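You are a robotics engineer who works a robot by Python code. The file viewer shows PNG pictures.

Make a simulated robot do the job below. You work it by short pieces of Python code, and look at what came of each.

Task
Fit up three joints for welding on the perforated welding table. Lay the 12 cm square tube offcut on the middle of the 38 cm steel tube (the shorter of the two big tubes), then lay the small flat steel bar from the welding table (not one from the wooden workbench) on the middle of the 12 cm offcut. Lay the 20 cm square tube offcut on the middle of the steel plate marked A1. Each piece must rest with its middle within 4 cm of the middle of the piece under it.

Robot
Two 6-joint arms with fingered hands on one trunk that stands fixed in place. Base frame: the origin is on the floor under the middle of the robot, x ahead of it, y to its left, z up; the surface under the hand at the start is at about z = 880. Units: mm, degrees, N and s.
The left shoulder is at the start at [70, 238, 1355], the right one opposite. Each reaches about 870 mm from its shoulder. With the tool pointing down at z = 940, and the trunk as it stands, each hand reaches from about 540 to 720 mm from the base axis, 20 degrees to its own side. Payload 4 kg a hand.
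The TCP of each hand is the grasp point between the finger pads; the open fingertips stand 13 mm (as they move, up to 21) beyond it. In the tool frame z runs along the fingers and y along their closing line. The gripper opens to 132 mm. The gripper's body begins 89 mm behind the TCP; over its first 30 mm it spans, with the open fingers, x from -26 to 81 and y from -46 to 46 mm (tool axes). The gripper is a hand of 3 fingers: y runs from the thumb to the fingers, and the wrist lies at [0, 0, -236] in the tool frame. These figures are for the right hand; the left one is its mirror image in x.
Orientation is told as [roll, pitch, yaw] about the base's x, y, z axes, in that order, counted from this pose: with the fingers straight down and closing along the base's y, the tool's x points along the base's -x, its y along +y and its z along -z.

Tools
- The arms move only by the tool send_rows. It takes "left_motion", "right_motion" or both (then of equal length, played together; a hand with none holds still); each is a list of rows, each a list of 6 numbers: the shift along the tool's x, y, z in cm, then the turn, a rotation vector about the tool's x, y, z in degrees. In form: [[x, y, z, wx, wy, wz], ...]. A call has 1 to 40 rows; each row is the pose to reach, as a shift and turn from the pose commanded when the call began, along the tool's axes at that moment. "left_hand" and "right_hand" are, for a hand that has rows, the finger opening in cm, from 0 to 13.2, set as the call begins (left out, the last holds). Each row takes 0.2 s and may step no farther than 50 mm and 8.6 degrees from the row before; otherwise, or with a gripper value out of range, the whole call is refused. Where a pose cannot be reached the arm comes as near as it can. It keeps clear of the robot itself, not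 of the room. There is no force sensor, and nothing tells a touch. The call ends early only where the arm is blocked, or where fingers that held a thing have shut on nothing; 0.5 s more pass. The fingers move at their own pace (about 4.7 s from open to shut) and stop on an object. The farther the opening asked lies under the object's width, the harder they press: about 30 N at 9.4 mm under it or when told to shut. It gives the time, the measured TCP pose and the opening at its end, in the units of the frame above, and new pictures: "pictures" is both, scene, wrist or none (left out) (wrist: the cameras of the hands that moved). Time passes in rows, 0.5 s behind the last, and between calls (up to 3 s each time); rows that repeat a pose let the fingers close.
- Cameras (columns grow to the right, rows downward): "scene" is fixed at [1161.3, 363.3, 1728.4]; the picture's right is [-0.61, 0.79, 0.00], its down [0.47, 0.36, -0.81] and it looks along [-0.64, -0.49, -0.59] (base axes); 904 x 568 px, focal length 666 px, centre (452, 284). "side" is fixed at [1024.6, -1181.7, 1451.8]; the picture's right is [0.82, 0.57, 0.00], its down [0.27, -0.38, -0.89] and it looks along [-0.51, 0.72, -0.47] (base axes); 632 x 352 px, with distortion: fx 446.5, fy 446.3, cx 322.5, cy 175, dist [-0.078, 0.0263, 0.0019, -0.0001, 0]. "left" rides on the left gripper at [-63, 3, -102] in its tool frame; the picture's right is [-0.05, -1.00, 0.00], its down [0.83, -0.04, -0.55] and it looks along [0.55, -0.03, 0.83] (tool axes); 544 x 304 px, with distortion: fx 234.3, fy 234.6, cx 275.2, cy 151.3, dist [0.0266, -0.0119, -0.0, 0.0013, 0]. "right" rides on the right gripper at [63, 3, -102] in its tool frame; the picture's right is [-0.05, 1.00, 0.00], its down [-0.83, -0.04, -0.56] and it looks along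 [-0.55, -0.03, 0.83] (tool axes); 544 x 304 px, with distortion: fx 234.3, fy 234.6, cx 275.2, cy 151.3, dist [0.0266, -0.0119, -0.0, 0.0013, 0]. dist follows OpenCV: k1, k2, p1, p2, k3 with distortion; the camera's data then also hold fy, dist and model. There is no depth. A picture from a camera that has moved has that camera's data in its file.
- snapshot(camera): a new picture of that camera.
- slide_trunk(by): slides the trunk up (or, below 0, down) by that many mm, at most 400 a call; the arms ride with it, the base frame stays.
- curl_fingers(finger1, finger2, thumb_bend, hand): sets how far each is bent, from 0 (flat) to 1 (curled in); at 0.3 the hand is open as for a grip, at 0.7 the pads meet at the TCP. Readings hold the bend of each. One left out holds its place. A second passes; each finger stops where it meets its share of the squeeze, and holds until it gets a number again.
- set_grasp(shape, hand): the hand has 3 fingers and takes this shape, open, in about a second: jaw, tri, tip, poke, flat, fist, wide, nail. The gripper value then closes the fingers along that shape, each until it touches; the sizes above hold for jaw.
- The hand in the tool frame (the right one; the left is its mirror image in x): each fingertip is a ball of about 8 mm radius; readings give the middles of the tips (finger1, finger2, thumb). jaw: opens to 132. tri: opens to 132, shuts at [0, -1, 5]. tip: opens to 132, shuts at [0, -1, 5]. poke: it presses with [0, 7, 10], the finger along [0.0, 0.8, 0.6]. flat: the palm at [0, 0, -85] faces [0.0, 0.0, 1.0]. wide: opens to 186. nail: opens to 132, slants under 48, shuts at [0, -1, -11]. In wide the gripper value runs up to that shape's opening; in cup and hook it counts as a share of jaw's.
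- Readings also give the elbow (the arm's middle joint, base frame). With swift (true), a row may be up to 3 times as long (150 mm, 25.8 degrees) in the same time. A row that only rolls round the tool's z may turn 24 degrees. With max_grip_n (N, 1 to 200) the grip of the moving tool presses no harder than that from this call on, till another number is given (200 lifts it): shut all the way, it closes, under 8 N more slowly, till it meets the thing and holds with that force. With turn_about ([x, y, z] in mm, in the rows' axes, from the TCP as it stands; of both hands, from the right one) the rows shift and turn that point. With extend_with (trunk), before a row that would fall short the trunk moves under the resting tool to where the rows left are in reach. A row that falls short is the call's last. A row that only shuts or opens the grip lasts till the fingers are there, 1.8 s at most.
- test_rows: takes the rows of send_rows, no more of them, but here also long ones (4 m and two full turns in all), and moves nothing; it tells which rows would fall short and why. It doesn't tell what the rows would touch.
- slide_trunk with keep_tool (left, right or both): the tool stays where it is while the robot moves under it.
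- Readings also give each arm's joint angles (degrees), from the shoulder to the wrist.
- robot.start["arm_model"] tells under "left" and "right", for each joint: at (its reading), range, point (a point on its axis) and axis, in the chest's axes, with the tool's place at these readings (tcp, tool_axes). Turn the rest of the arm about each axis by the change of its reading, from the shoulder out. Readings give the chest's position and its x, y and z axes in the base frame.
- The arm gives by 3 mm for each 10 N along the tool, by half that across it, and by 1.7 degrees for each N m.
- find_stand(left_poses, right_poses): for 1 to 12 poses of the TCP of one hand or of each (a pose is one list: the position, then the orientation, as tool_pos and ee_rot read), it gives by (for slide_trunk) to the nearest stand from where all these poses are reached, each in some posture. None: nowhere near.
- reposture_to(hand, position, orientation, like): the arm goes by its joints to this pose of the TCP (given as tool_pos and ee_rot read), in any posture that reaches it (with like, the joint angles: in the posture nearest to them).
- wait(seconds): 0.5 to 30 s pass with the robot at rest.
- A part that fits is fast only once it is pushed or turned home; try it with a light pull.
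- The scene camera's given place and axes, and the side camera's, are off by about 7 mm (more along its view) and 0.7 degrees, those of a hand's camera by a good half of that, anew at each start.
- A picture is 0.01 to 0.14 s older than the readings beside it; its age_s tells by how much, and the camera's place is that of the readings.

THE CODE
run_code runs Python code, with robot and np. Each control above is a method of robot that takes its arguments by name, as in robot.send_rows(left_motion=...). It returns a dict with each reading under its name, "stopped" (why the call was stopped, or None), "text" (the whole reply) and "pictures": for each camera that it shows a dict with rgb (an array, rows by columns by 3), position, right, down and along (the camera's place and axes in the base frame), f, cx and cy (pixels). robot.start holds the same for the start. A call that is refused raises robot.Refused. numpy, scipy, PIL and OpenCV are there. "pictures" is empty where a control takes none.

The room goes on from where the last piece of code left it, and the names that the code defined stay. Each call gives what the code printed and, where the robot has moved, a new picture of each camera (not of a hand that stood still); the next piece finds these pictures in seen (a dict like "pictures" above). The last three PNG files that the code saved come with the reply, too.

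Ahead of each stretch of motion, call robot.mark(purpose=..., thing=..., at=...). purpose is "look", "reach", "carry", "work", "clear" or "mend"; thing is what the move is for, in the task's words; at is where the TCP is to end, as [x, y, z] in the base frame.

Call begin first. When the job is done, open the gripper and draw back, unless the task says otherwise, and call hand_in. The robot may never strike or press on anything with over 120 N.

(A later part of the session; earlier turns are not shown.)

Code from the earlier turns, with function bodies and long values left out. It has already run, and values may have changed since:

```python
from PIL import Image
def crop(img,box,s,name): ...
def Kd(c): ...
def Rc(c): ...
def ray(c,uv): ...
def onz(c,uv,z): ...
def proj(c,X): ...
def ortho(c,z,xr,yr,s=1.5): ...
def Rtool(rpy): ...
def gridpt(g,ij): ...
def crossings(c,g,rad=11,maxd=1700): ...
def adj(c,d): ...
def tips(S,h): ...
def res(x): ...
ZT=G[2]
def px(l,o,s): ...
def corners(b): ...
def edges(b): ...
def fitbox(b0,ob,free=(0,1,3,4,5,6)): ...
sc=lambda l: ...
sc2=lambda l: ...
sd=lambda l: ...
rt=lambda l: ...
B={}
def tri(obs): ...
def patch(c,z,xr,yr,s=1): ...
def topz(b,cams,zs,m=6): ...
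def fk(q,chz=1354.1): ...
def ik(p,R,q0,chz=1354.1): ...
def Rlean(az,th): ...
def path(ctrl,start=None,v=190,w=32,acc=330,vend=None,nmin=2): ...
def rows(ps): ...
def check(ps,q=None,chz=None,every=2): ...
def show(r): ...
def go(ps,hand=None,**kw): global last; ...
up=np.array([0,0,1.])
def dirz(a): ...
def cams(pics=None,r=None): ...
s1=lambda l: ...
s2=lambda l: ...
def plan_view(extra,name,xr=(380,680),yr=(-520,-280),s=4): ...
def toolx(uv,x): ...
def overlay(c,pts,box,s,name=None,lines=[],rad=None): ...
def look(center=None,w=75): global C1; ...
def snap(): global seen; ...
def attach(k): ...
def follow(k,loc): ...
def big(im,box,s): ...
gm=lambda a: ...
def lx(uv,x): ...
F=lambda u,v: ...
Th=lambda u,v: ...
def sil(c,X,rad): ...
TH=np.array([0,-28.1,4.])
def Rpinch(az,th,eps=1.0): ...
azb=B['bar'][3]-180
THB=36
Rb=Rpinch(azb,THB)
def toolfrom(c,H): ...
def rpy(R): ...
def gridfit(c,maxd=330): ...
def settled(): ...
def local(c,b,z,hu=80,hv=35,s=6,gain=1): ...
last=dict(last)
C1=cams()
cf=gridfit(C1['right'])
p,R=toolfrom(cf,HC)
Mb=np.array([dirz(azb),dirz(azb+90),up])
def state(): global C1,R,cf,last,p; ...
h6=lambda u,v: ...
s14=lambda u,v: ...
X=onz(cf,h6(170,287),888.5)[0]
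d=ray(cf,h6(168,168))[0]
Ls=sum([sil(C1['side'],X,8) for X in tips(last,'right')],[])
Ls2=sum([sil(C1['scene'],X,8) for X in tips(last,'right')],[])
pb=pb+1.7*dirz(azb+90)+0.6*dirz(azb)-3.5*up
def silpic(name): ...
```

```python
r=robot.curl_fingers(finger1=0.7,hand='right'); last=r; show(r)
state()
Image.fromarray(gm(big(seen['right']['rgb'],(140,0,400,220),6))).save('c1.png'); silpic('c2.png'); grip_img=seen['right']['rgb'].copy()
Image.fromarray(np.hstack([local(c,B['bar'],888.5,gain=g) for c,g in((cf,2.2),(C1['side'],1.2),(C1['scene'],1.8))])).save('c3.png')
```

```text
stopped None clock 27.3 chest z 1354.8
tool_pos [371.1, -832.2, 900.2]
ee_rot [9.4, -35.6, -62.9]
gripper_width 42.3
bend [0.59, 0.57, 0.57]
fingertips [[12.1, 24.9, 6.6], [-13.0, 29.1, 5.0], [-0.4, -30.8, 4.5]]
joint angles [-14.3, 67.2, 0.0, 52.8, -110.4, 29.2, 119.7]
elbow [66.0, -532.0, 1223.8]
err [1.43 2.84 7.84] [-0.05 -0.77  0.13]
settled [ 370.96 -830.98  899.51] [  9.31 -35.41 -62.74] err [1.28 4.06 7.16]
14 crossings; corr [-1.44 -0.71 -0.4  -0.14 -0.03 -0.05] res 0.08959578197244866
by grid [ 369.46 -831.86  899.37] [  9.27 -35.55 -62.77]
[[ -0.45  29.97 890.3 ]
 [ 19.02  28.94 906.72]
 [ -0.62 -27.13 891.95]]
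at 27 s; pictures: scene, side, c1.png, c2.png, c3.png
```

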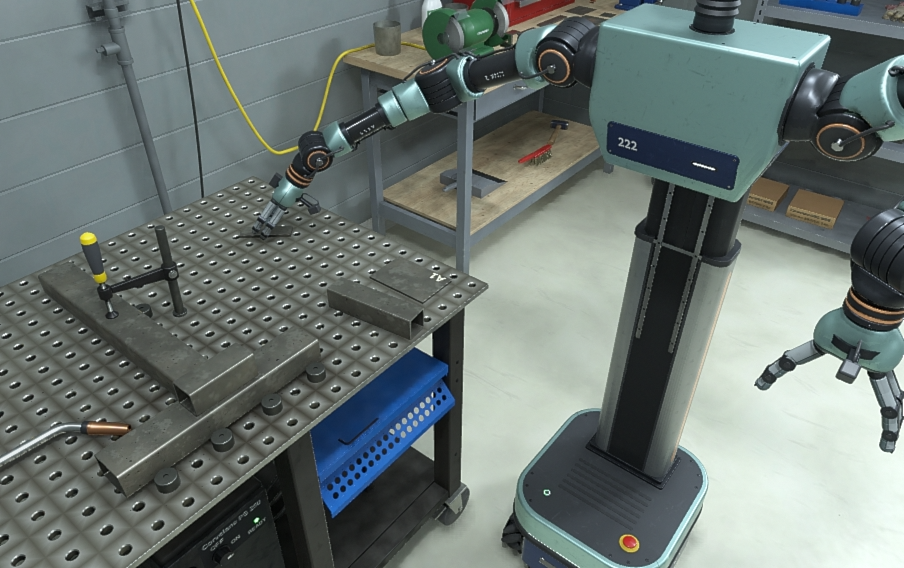

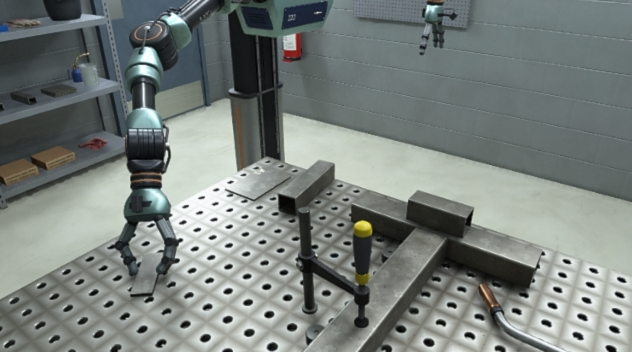

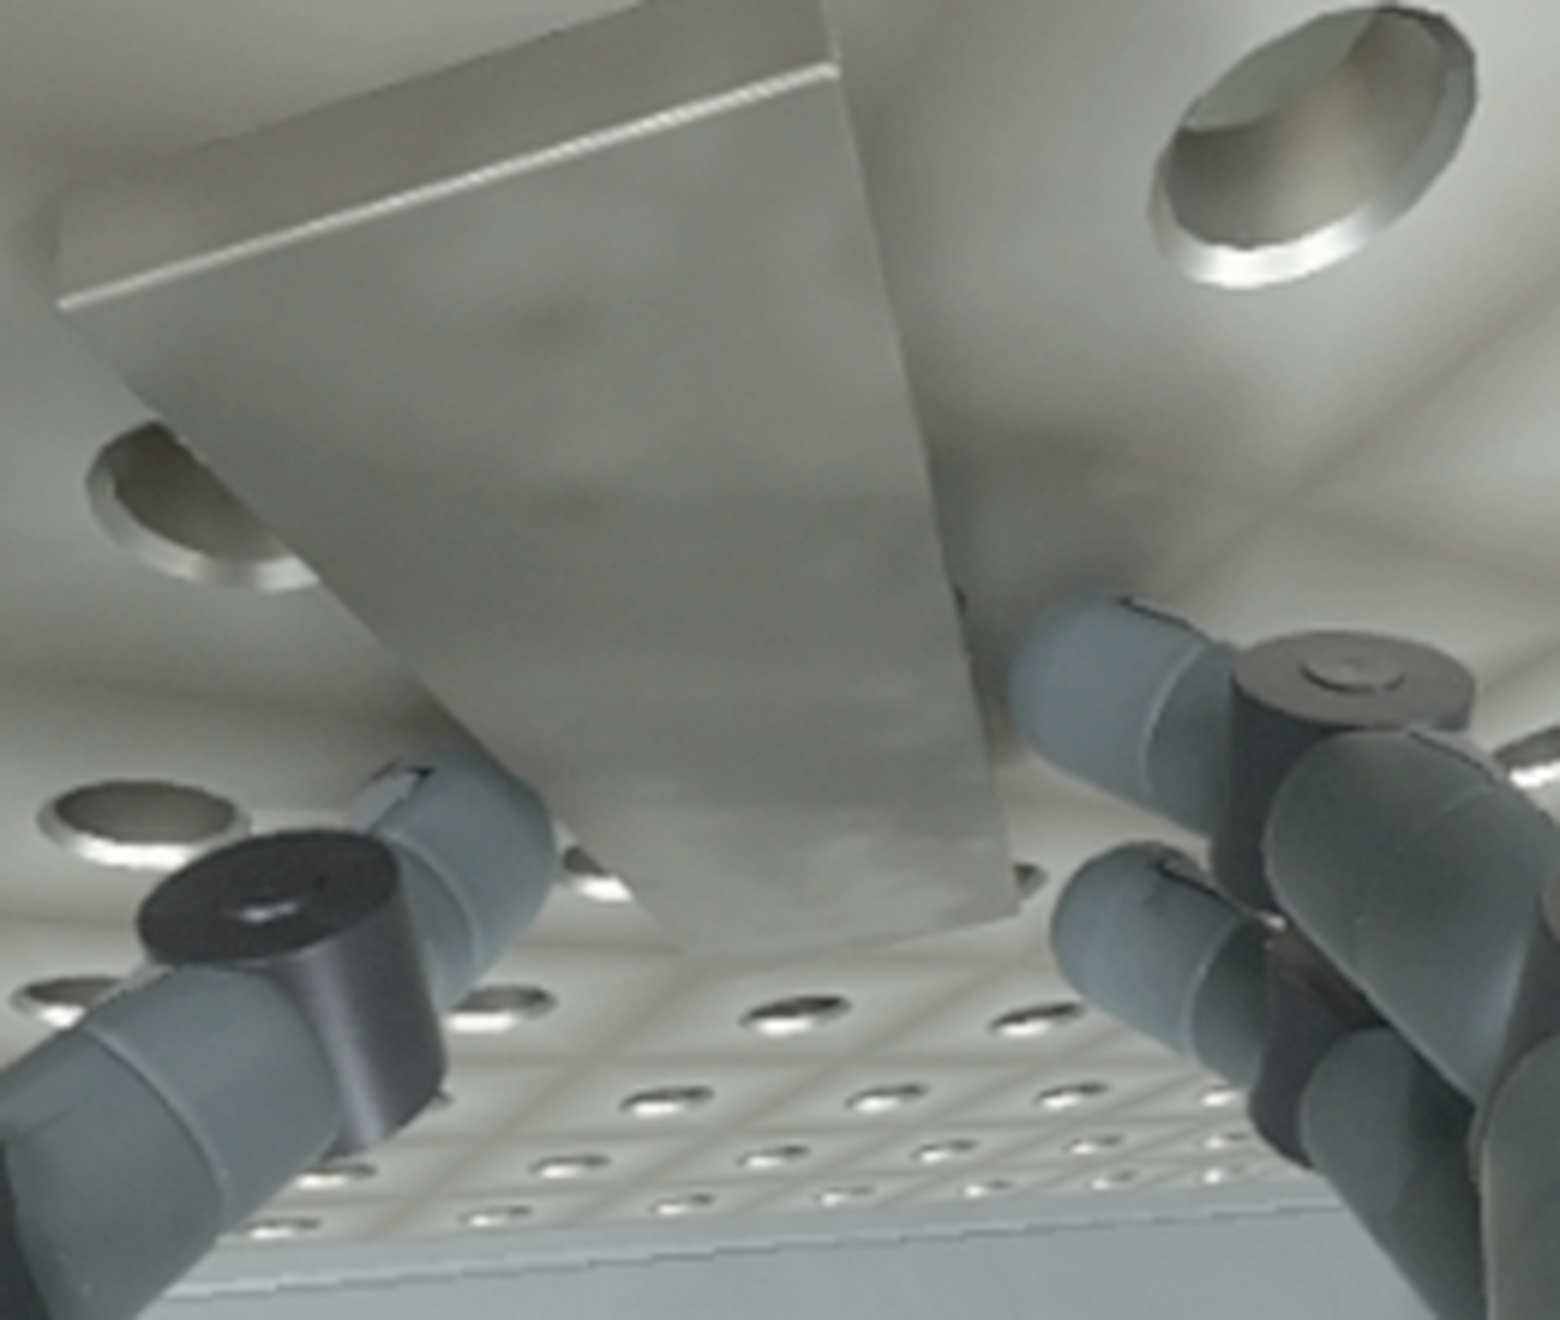

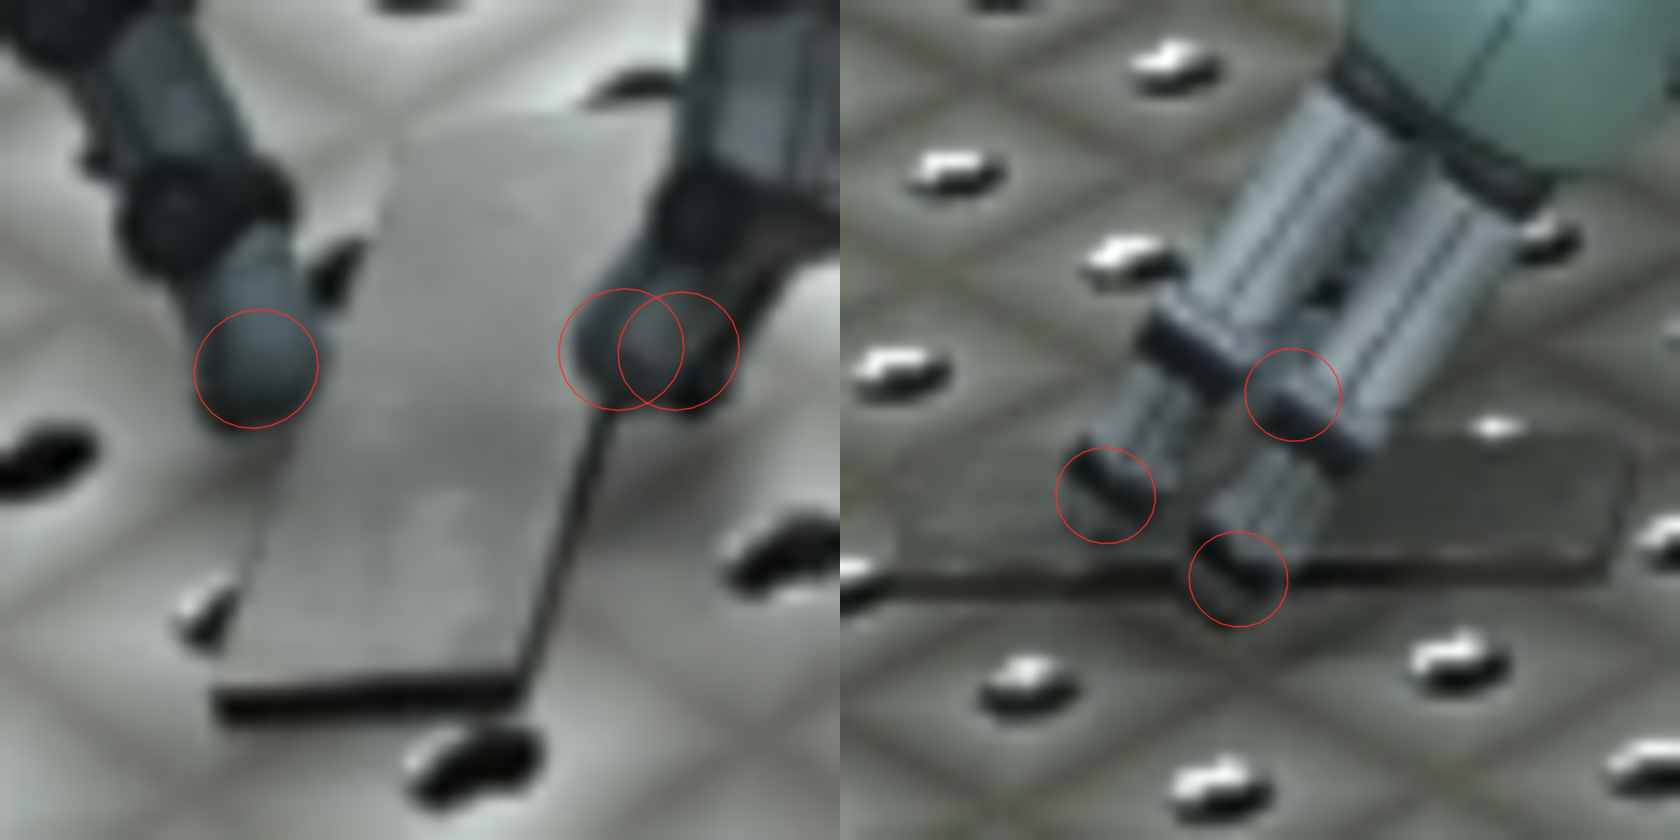

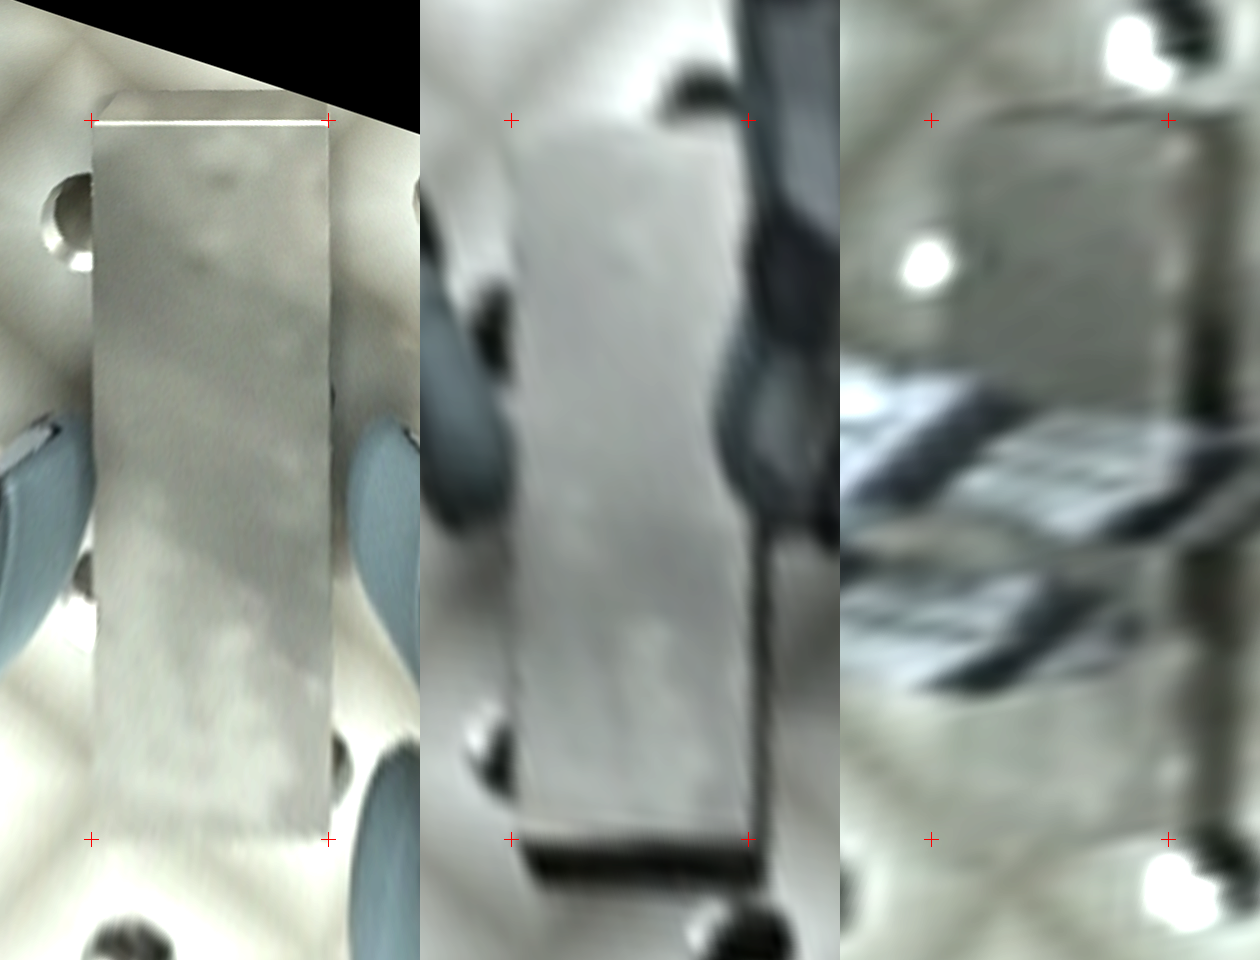

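```python
Rb_=Rpinch(azb,THB,eps=-1.8); tp=pb+Rb@TH
pb=tp+3.0*up+2.2*dirz(azb+90)-Rb_@TH; Rb=Rb_
robot.mark(purpose="mend",thing="small flat steel bar",at=pb.round(1).tolist())
r=go(path([(pb,Rb)],v=12,w=6,acc=60,nmin=3))
def st2():
    state()
    Image.fromarray(gm(big(seen['right']['rgb'],(140,0,400,220),6))).save('c1.png'); silpic('c2.png')
st2(); grip_img=seen['right']['rgb'].copy()
Image.fromarray(np.hstack([local(c,B['bar'],888.5,gain=g) for c,g in((cf,2.2),(C1['side'],1.2),(C1['scene'],1.8))])).save('c3.png')
```

```text
stopped None clock 28.4 chest z 1355.3
tool_pos [371.0, -832.9, 900.1]
ee_rot [11.8, -34.8, -64.2]
gripper_width 39.0
bend [0.6, 0.57, 0.57]
fingertips [[12.2, 21.9, 9.4], [-13.0, 29.1, 5.0], [-0.4, -30.8, 4.5]]
joint angles [-15.4, 67.9, 0.0, 52.3, -104.6, 28.1, 116.4]
elbow [64.8, -534.1, 1231.7]
err [-0.05  0.92  3.41] [-0.33 -0.08  0.19]
settled [ 371.   -832.08  899.47] [ 11.7  -34.74 -64.2 ] err [-0.04  1.74  2.78]
14 crossings; corr [-1.52 -0.45 -0.11 -0.12 -0.08 -0.03] res 0.10520469996532711
by grid [ 369.51 -832.65  899.63] [ 11.73 -34.88 -64.24]
[[  1.28  27.01 888.75]
 [ 19.68  28.13 907.9 ]
 [ -0.04 -27.33 891.11]]
at 28 s; pictures: scene, right, side, c1.png, c2.png, c3.png
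```

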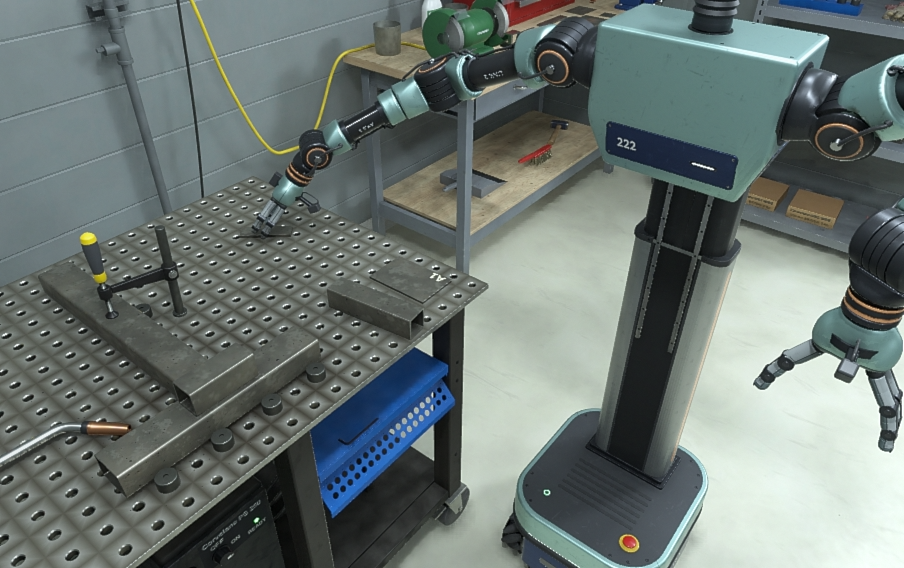

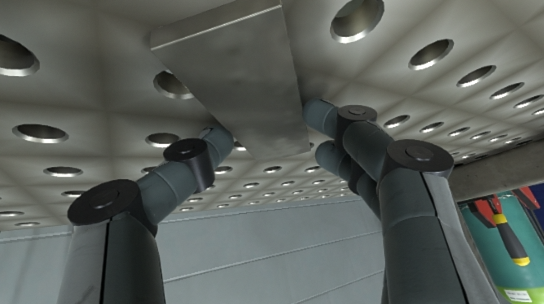

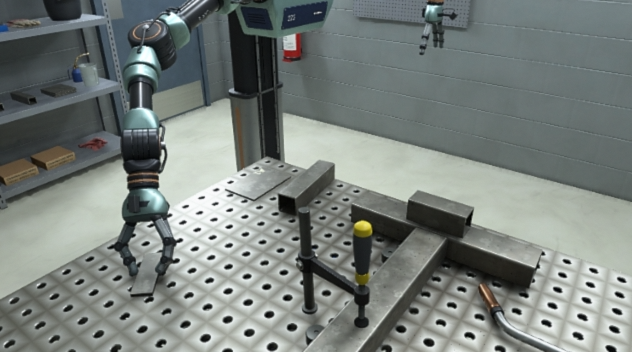

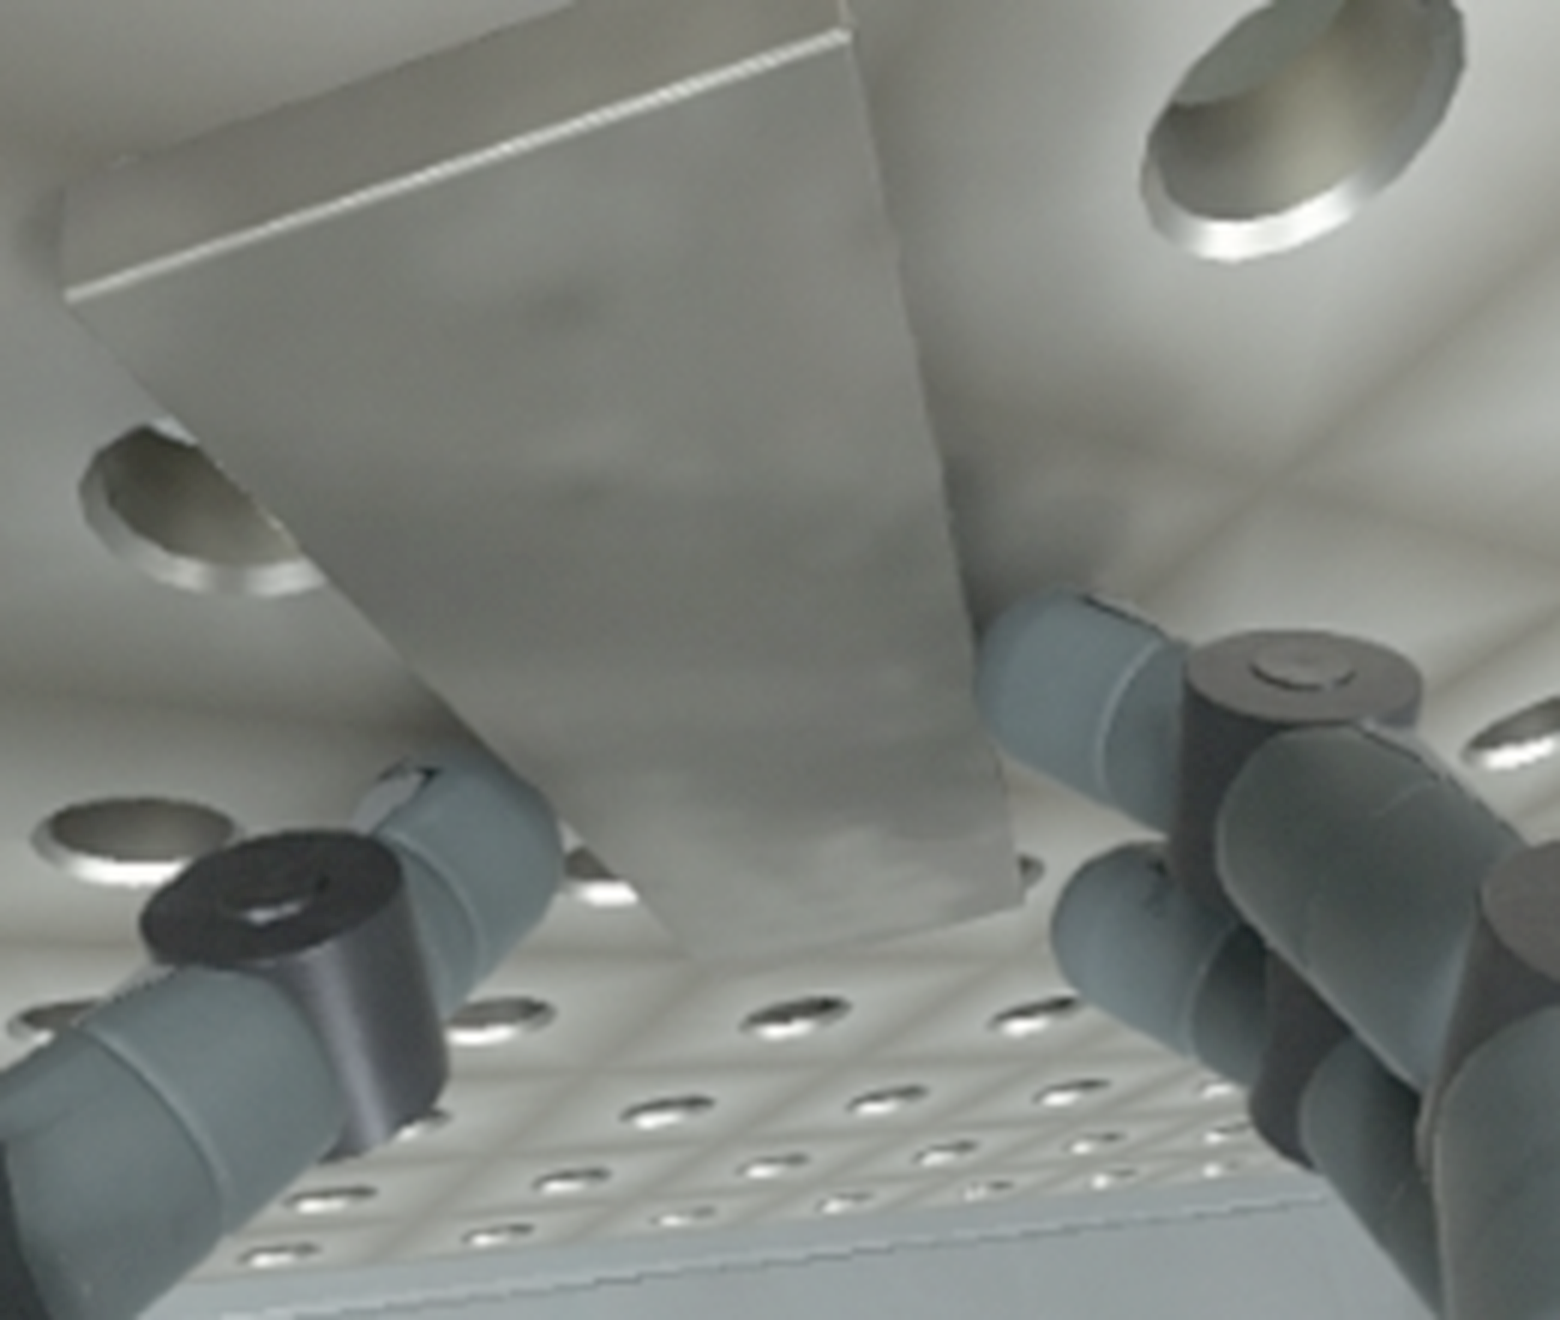

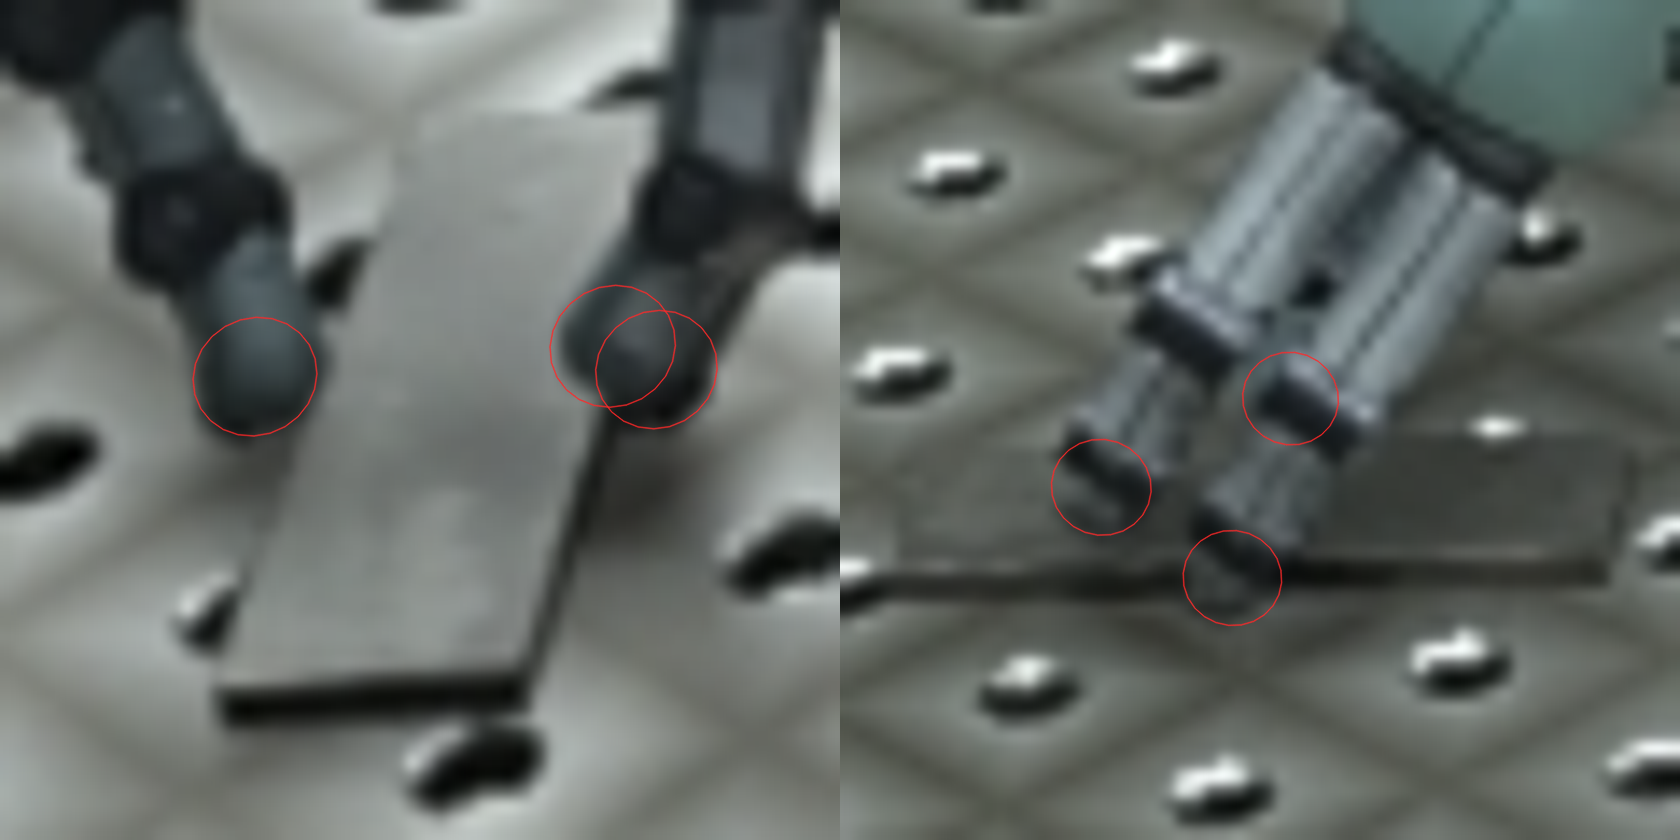

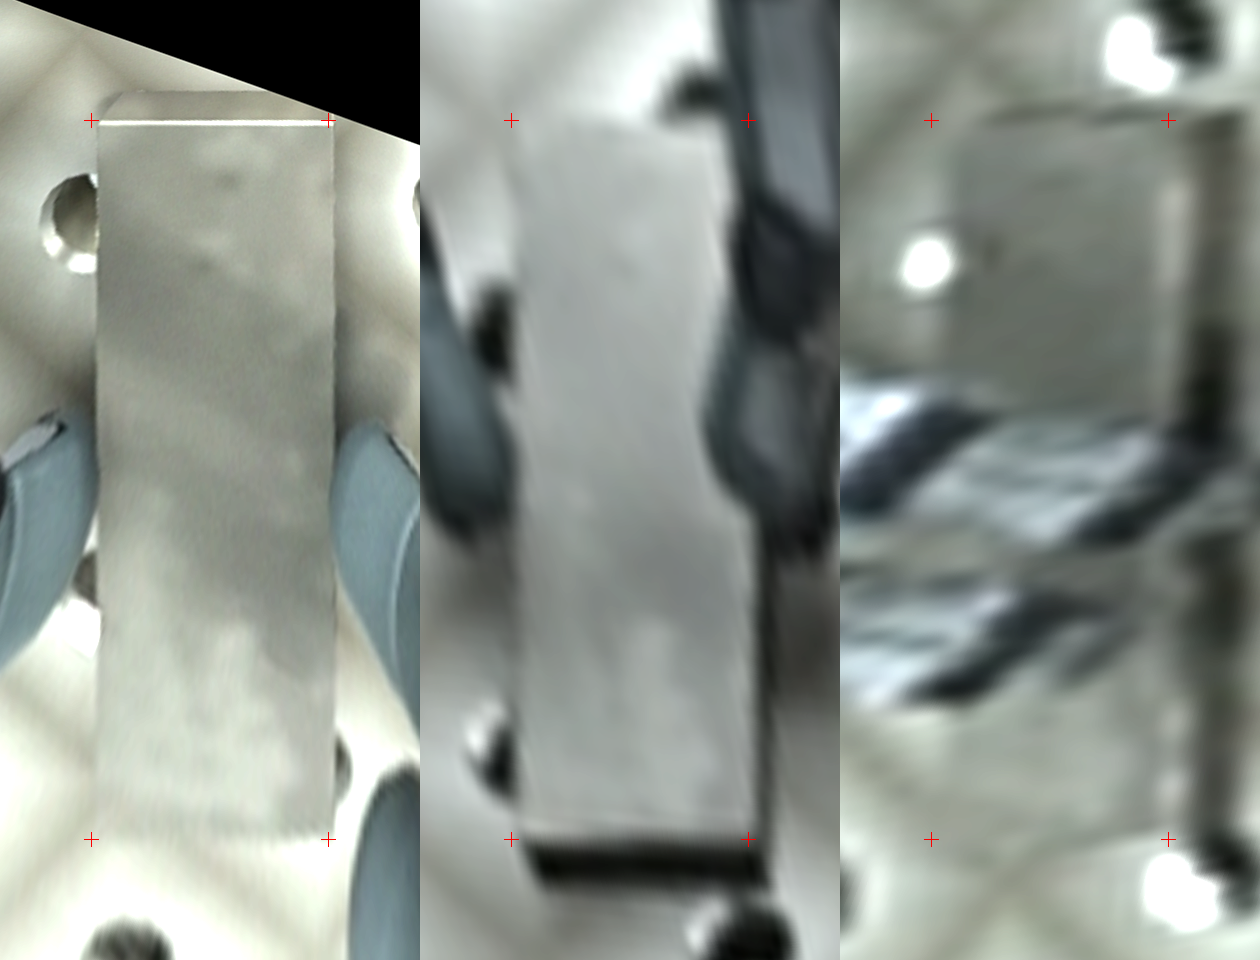

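```python
B['bar'][:2]+=1.0*dirz(azb+90)[:2]
locb=attach('bar')
robot.mark(purpose="carry",thing="small flat steel bar",at=(pb+18*up).round(1).tolist())
r=go(path([(pb+18*up,Rb)],v=25,acc=40,vend=60))
st2(); follow('bar',locb); lift_img=seen['right']['rgb'].copy()
overlay(cf,[],(0,0,544,304),3,'c3.png',edges(locb@R.T+p));
```

```text
stopped None clock 29.9 chest z 1354.9
tool_pos [370.4, -834.1, 915.2]
ee_rot [11.8, -34.7, -64.3]
gripper_width 33.0
bend [0.64, 0.57, 0.57]
fingertips [[12.4, 15.1, 9.3], [-13.0, 29.1, 5.0], [-0.4, -30.8, 4.5]]
joint angles [-21.5, 72.3, 0.0, 56.1, -101.7, 26.6, 121.1]
elbow [62.1, -542.6, 1253.1]
err [-0.65 -0.28  0.51] [-0.24 -0.04  0.09]
settled [ 370.3  -831.14  914.99] [ 11.79 -34.58 -64.25] err [-0.75  2.68  0.3 ]
15 crossings; corr [-1.33 -1.76 -0.51 -0.16 -0.07 -0.05] res 0.12391079406040006
by grid [ 368.95 -833.08  914.8 ] [ 11.78 -34.75 -64.29]
[[ -0.08  18.75 902.78]
 [ 19.65  26.41 923.07]
 [ -0.13 -29.02 906.24]]
bar [ 366.55 -832.69  895.86  131.76  119.7    39.5     7.8 ]
at 30 s; pictures: scene, right, side, c1.png, c2.png, c3.png
```

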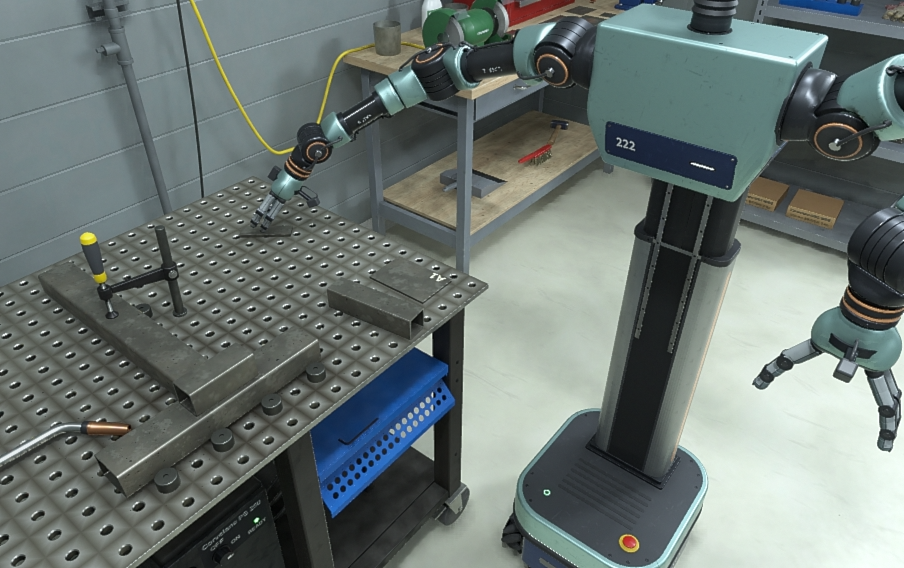

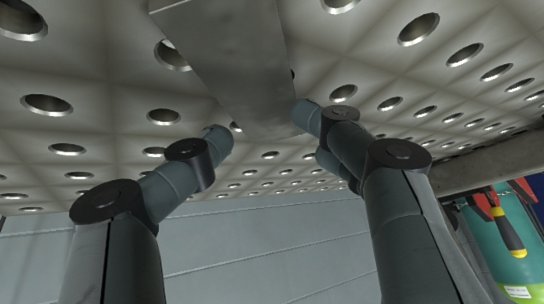

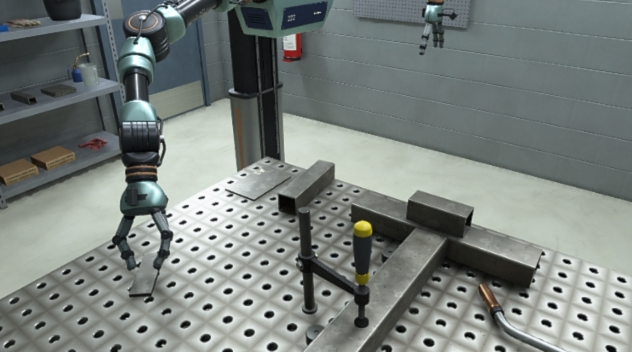

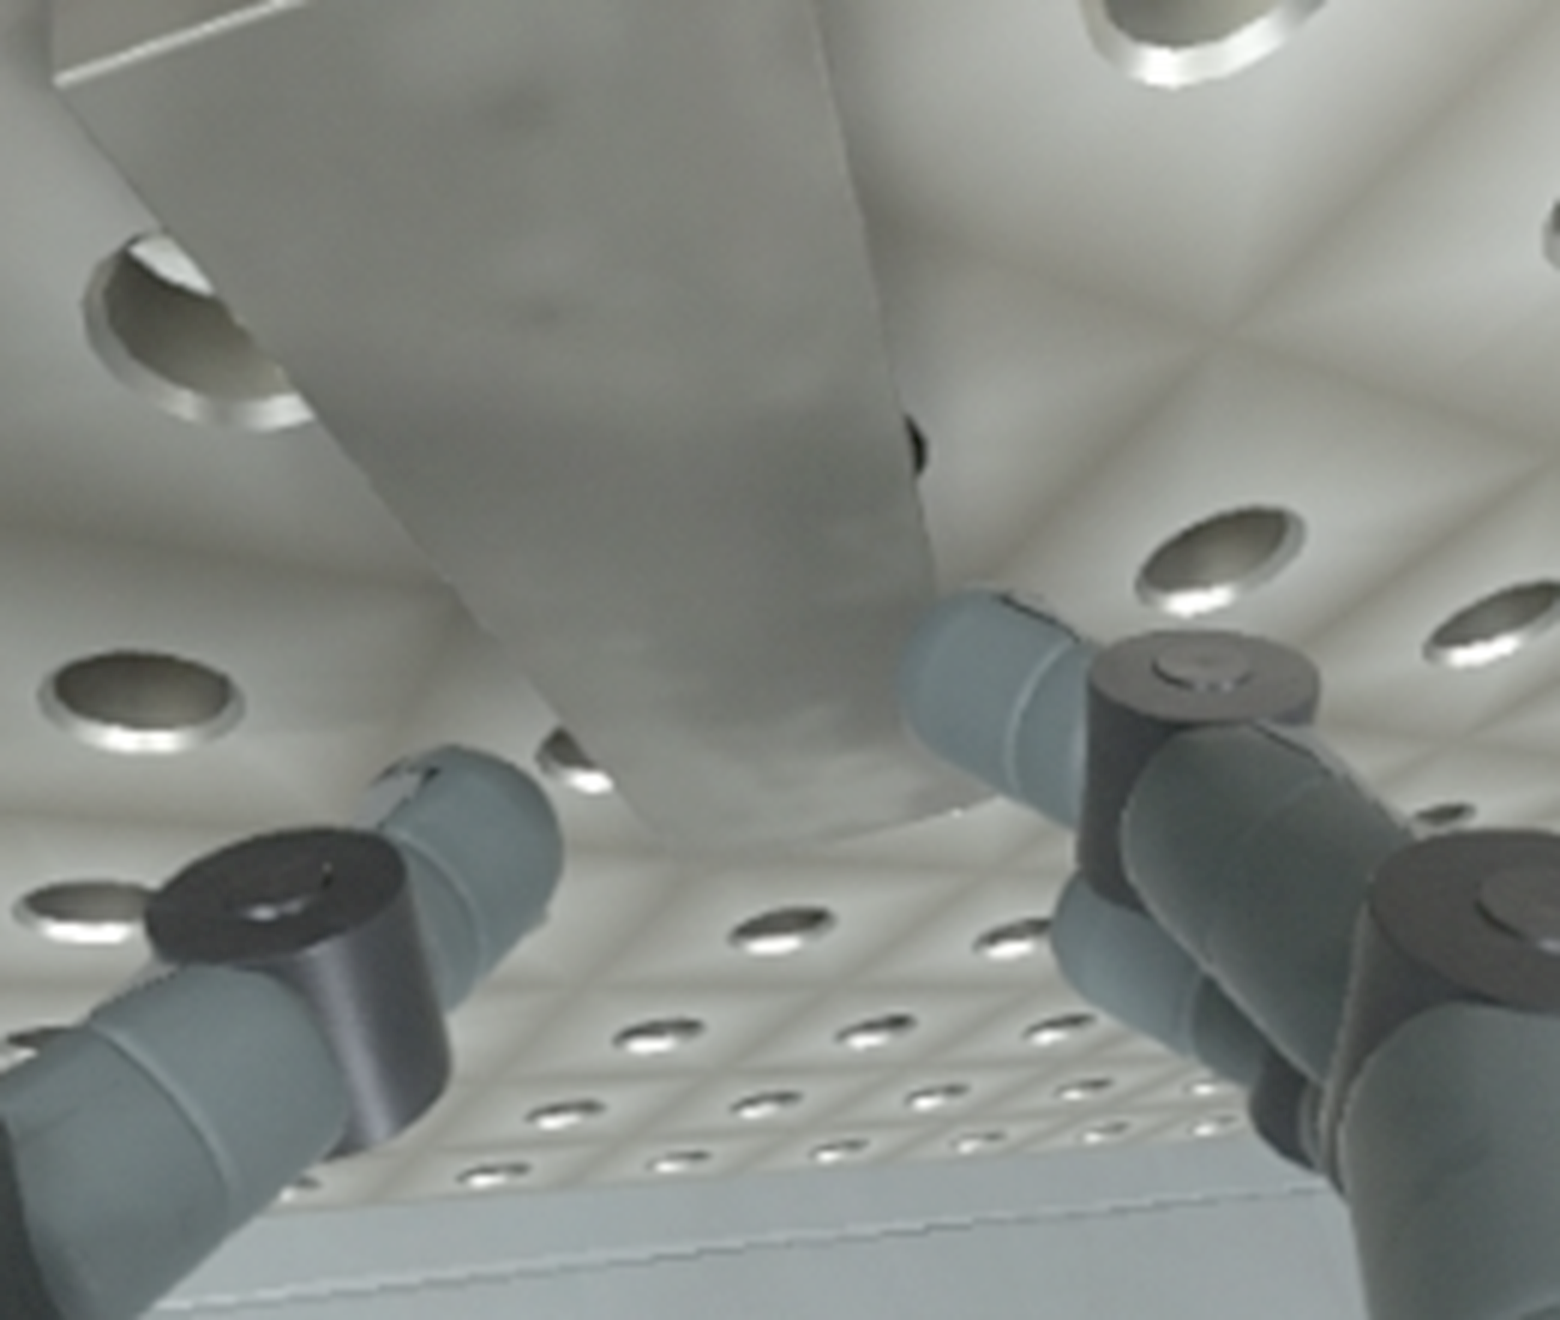

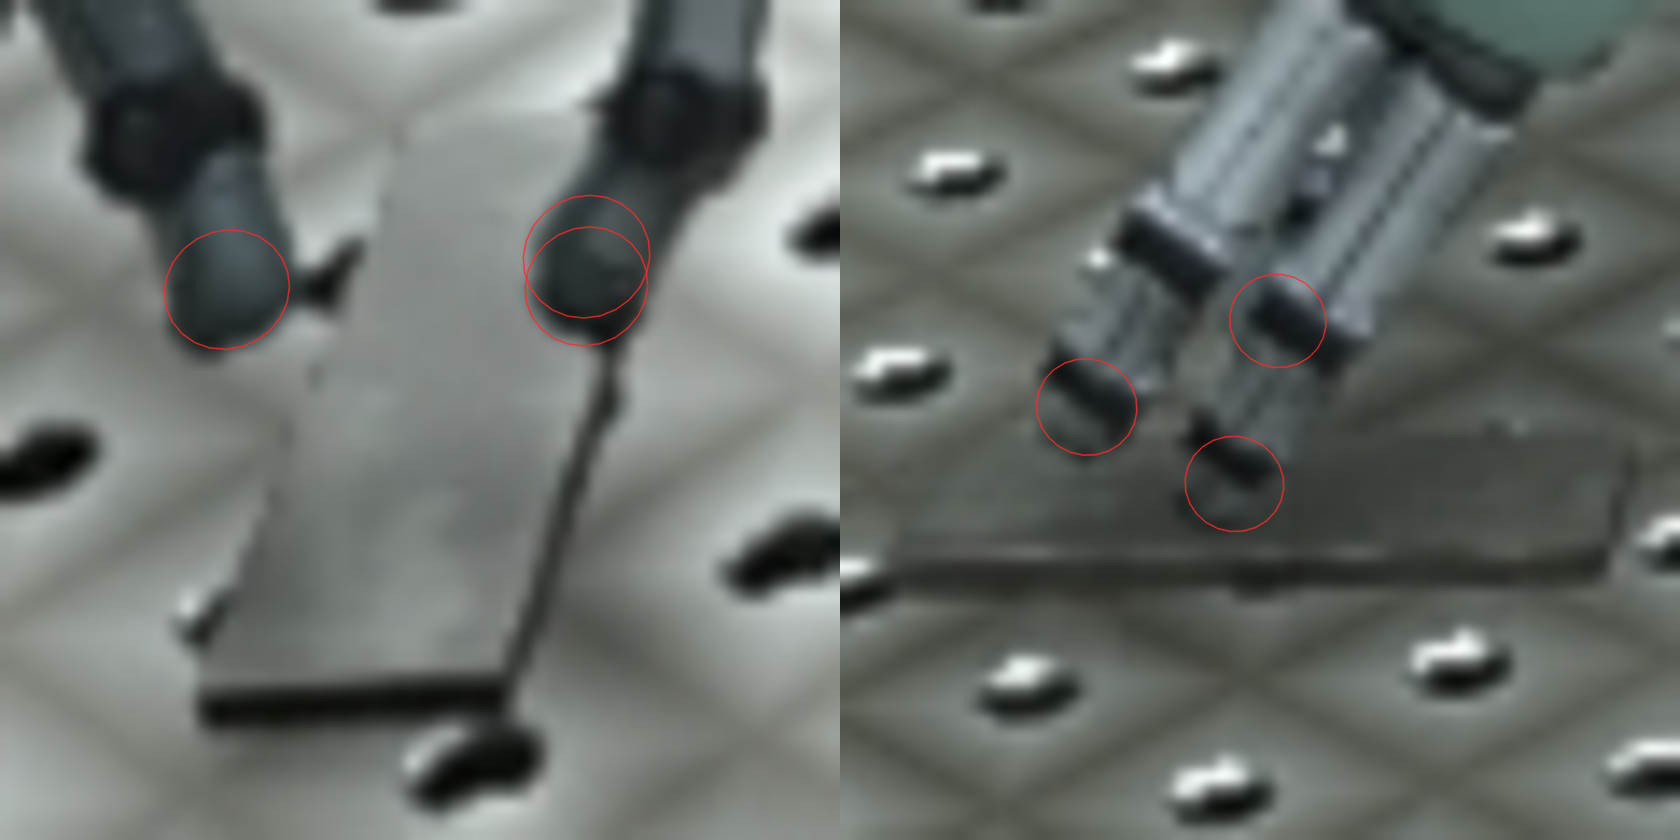

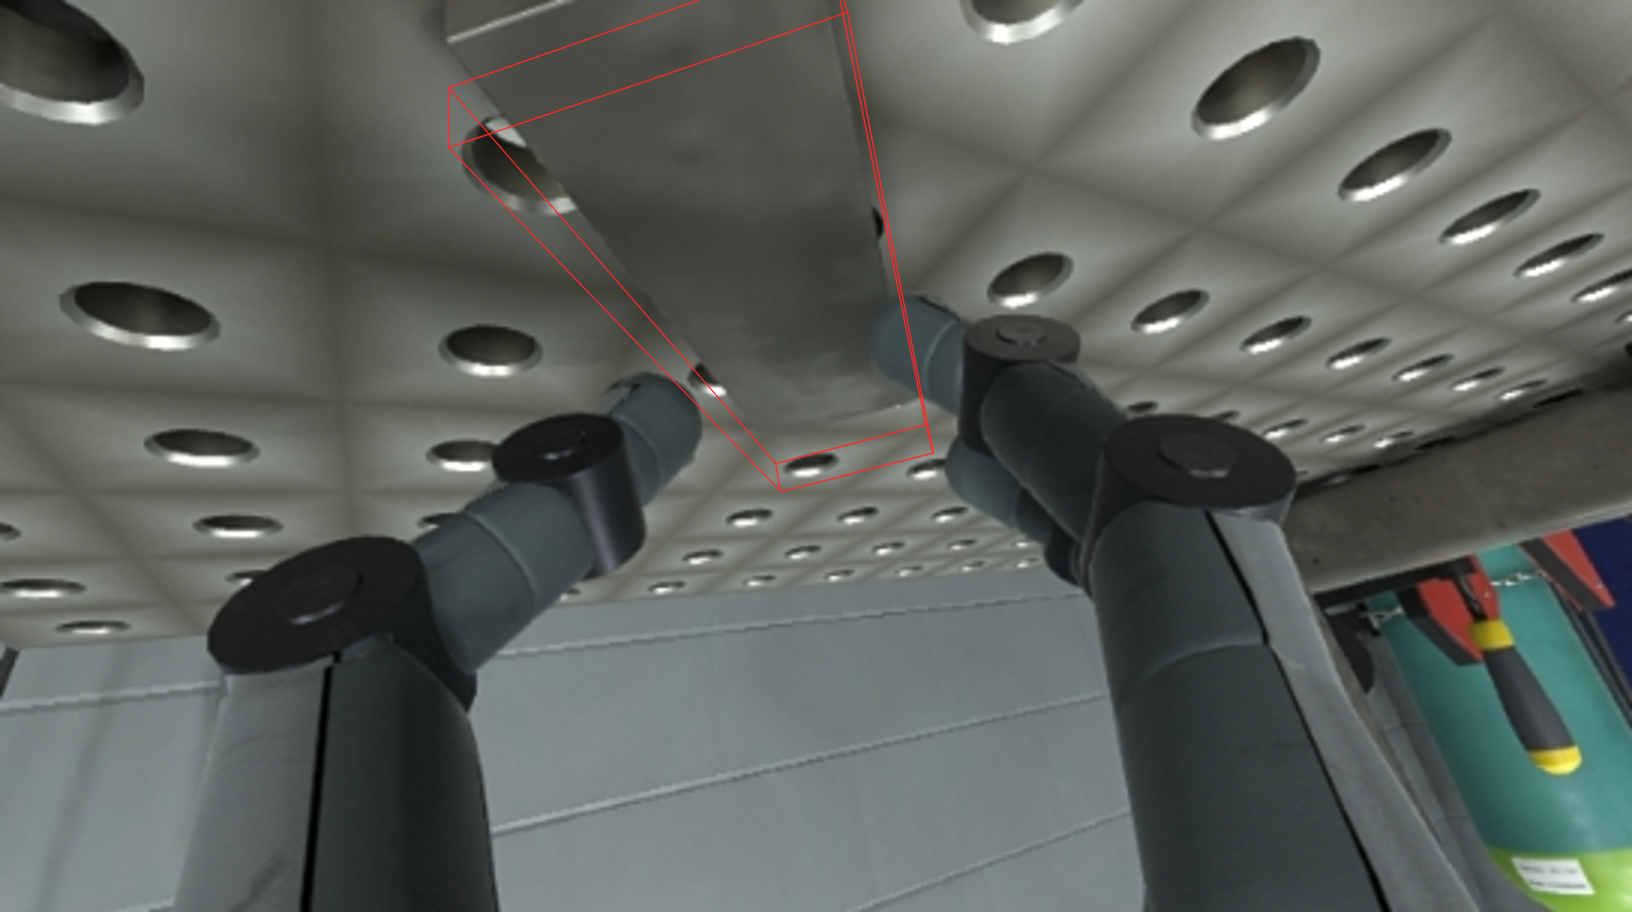

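```python
B['bar'][2]=ZT
robot.mark(purpose="mend",thing="small flat steel bar",at=(pb+8*up).round(1).tolist())
r=robot.set_grasp(shape='nail',hand='right'); last=r; show(r)
Rb=Rpinch(azb,37,eps=1.5)
r=go(path([(pb+16*up-1.5*dirz(azb+90)+9*dirz(azb),Rb)],v=5,w=3,acc=20,nmin=13),hand=4.6,max_grip_n=24)
st2()
Image.fromarray(np.hstack([local(c,B['bar'],888.5,gain=g) for c,g in((cf,2.2),(C1['side'],1.2),(C1['scene'],1.8))])).save('c3.png')
```

```text
stopped None clock 30.8 chest z 1354.9
tool_pos [370.3, -833.9, 915.1]
ee_rot [11.8, -34.7, -64.3]
gripper_width 131.8
bend [0.32, 0.31, 0.31]
fingertips [[12.0, 71.0, 7.2], [-12.5, 71.3, 6.1], [0.4, -74.0, 4.4]]
joint angles [-21.5, 72.3, 0.0, 56.1, -101.7, 26.6, 121.1]
elbow [62.1, -542.6, 1253.1]
err [-0.75 -0.08  0.41] [-0.24 -0.04  0.09]
stopped None clock 33.7 chest z 1354.9
tool_pos [377.1, -842.7, 912.1]
ee_rot [8.4, -36.2, -62.3]
gripper_width 43.6
bend [0.6, 0.6, 0.42]
fingertips [[12.4, 30.9, -9.5], [-12.0, 31.5, -10.1], [0.4, -32.0, -11.5]]
joint angles [-14.1, 68.7, 0.0, 53.2, -111.5, 30.1, 121.0]
elbow [74.6, -536.6, 1233.1]
err [ 1.18 -1.17 -0.59] [ 0.12 -0.03  0.13]
settled [ 376.01 -840.04  912.98] [  8.17 -36.29 -62.09] err [0.09 1.49 0.29]
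15 crossings; corr [-1.44 -1.72 -0.71  0.04 -0.1   0.  ] res 0.12209859436420345
by grid [ 374.66 -841.73  912.32] [  8.3  -36.31 -62.17]
[[  1.51  32.76 916.15]
 [ 20.33  28.61 931.14]
 [ -0.09 -31.27 917.53]]
at 34 s; pictures: scene, right, side, c1.png, c2.png, c3.png
```

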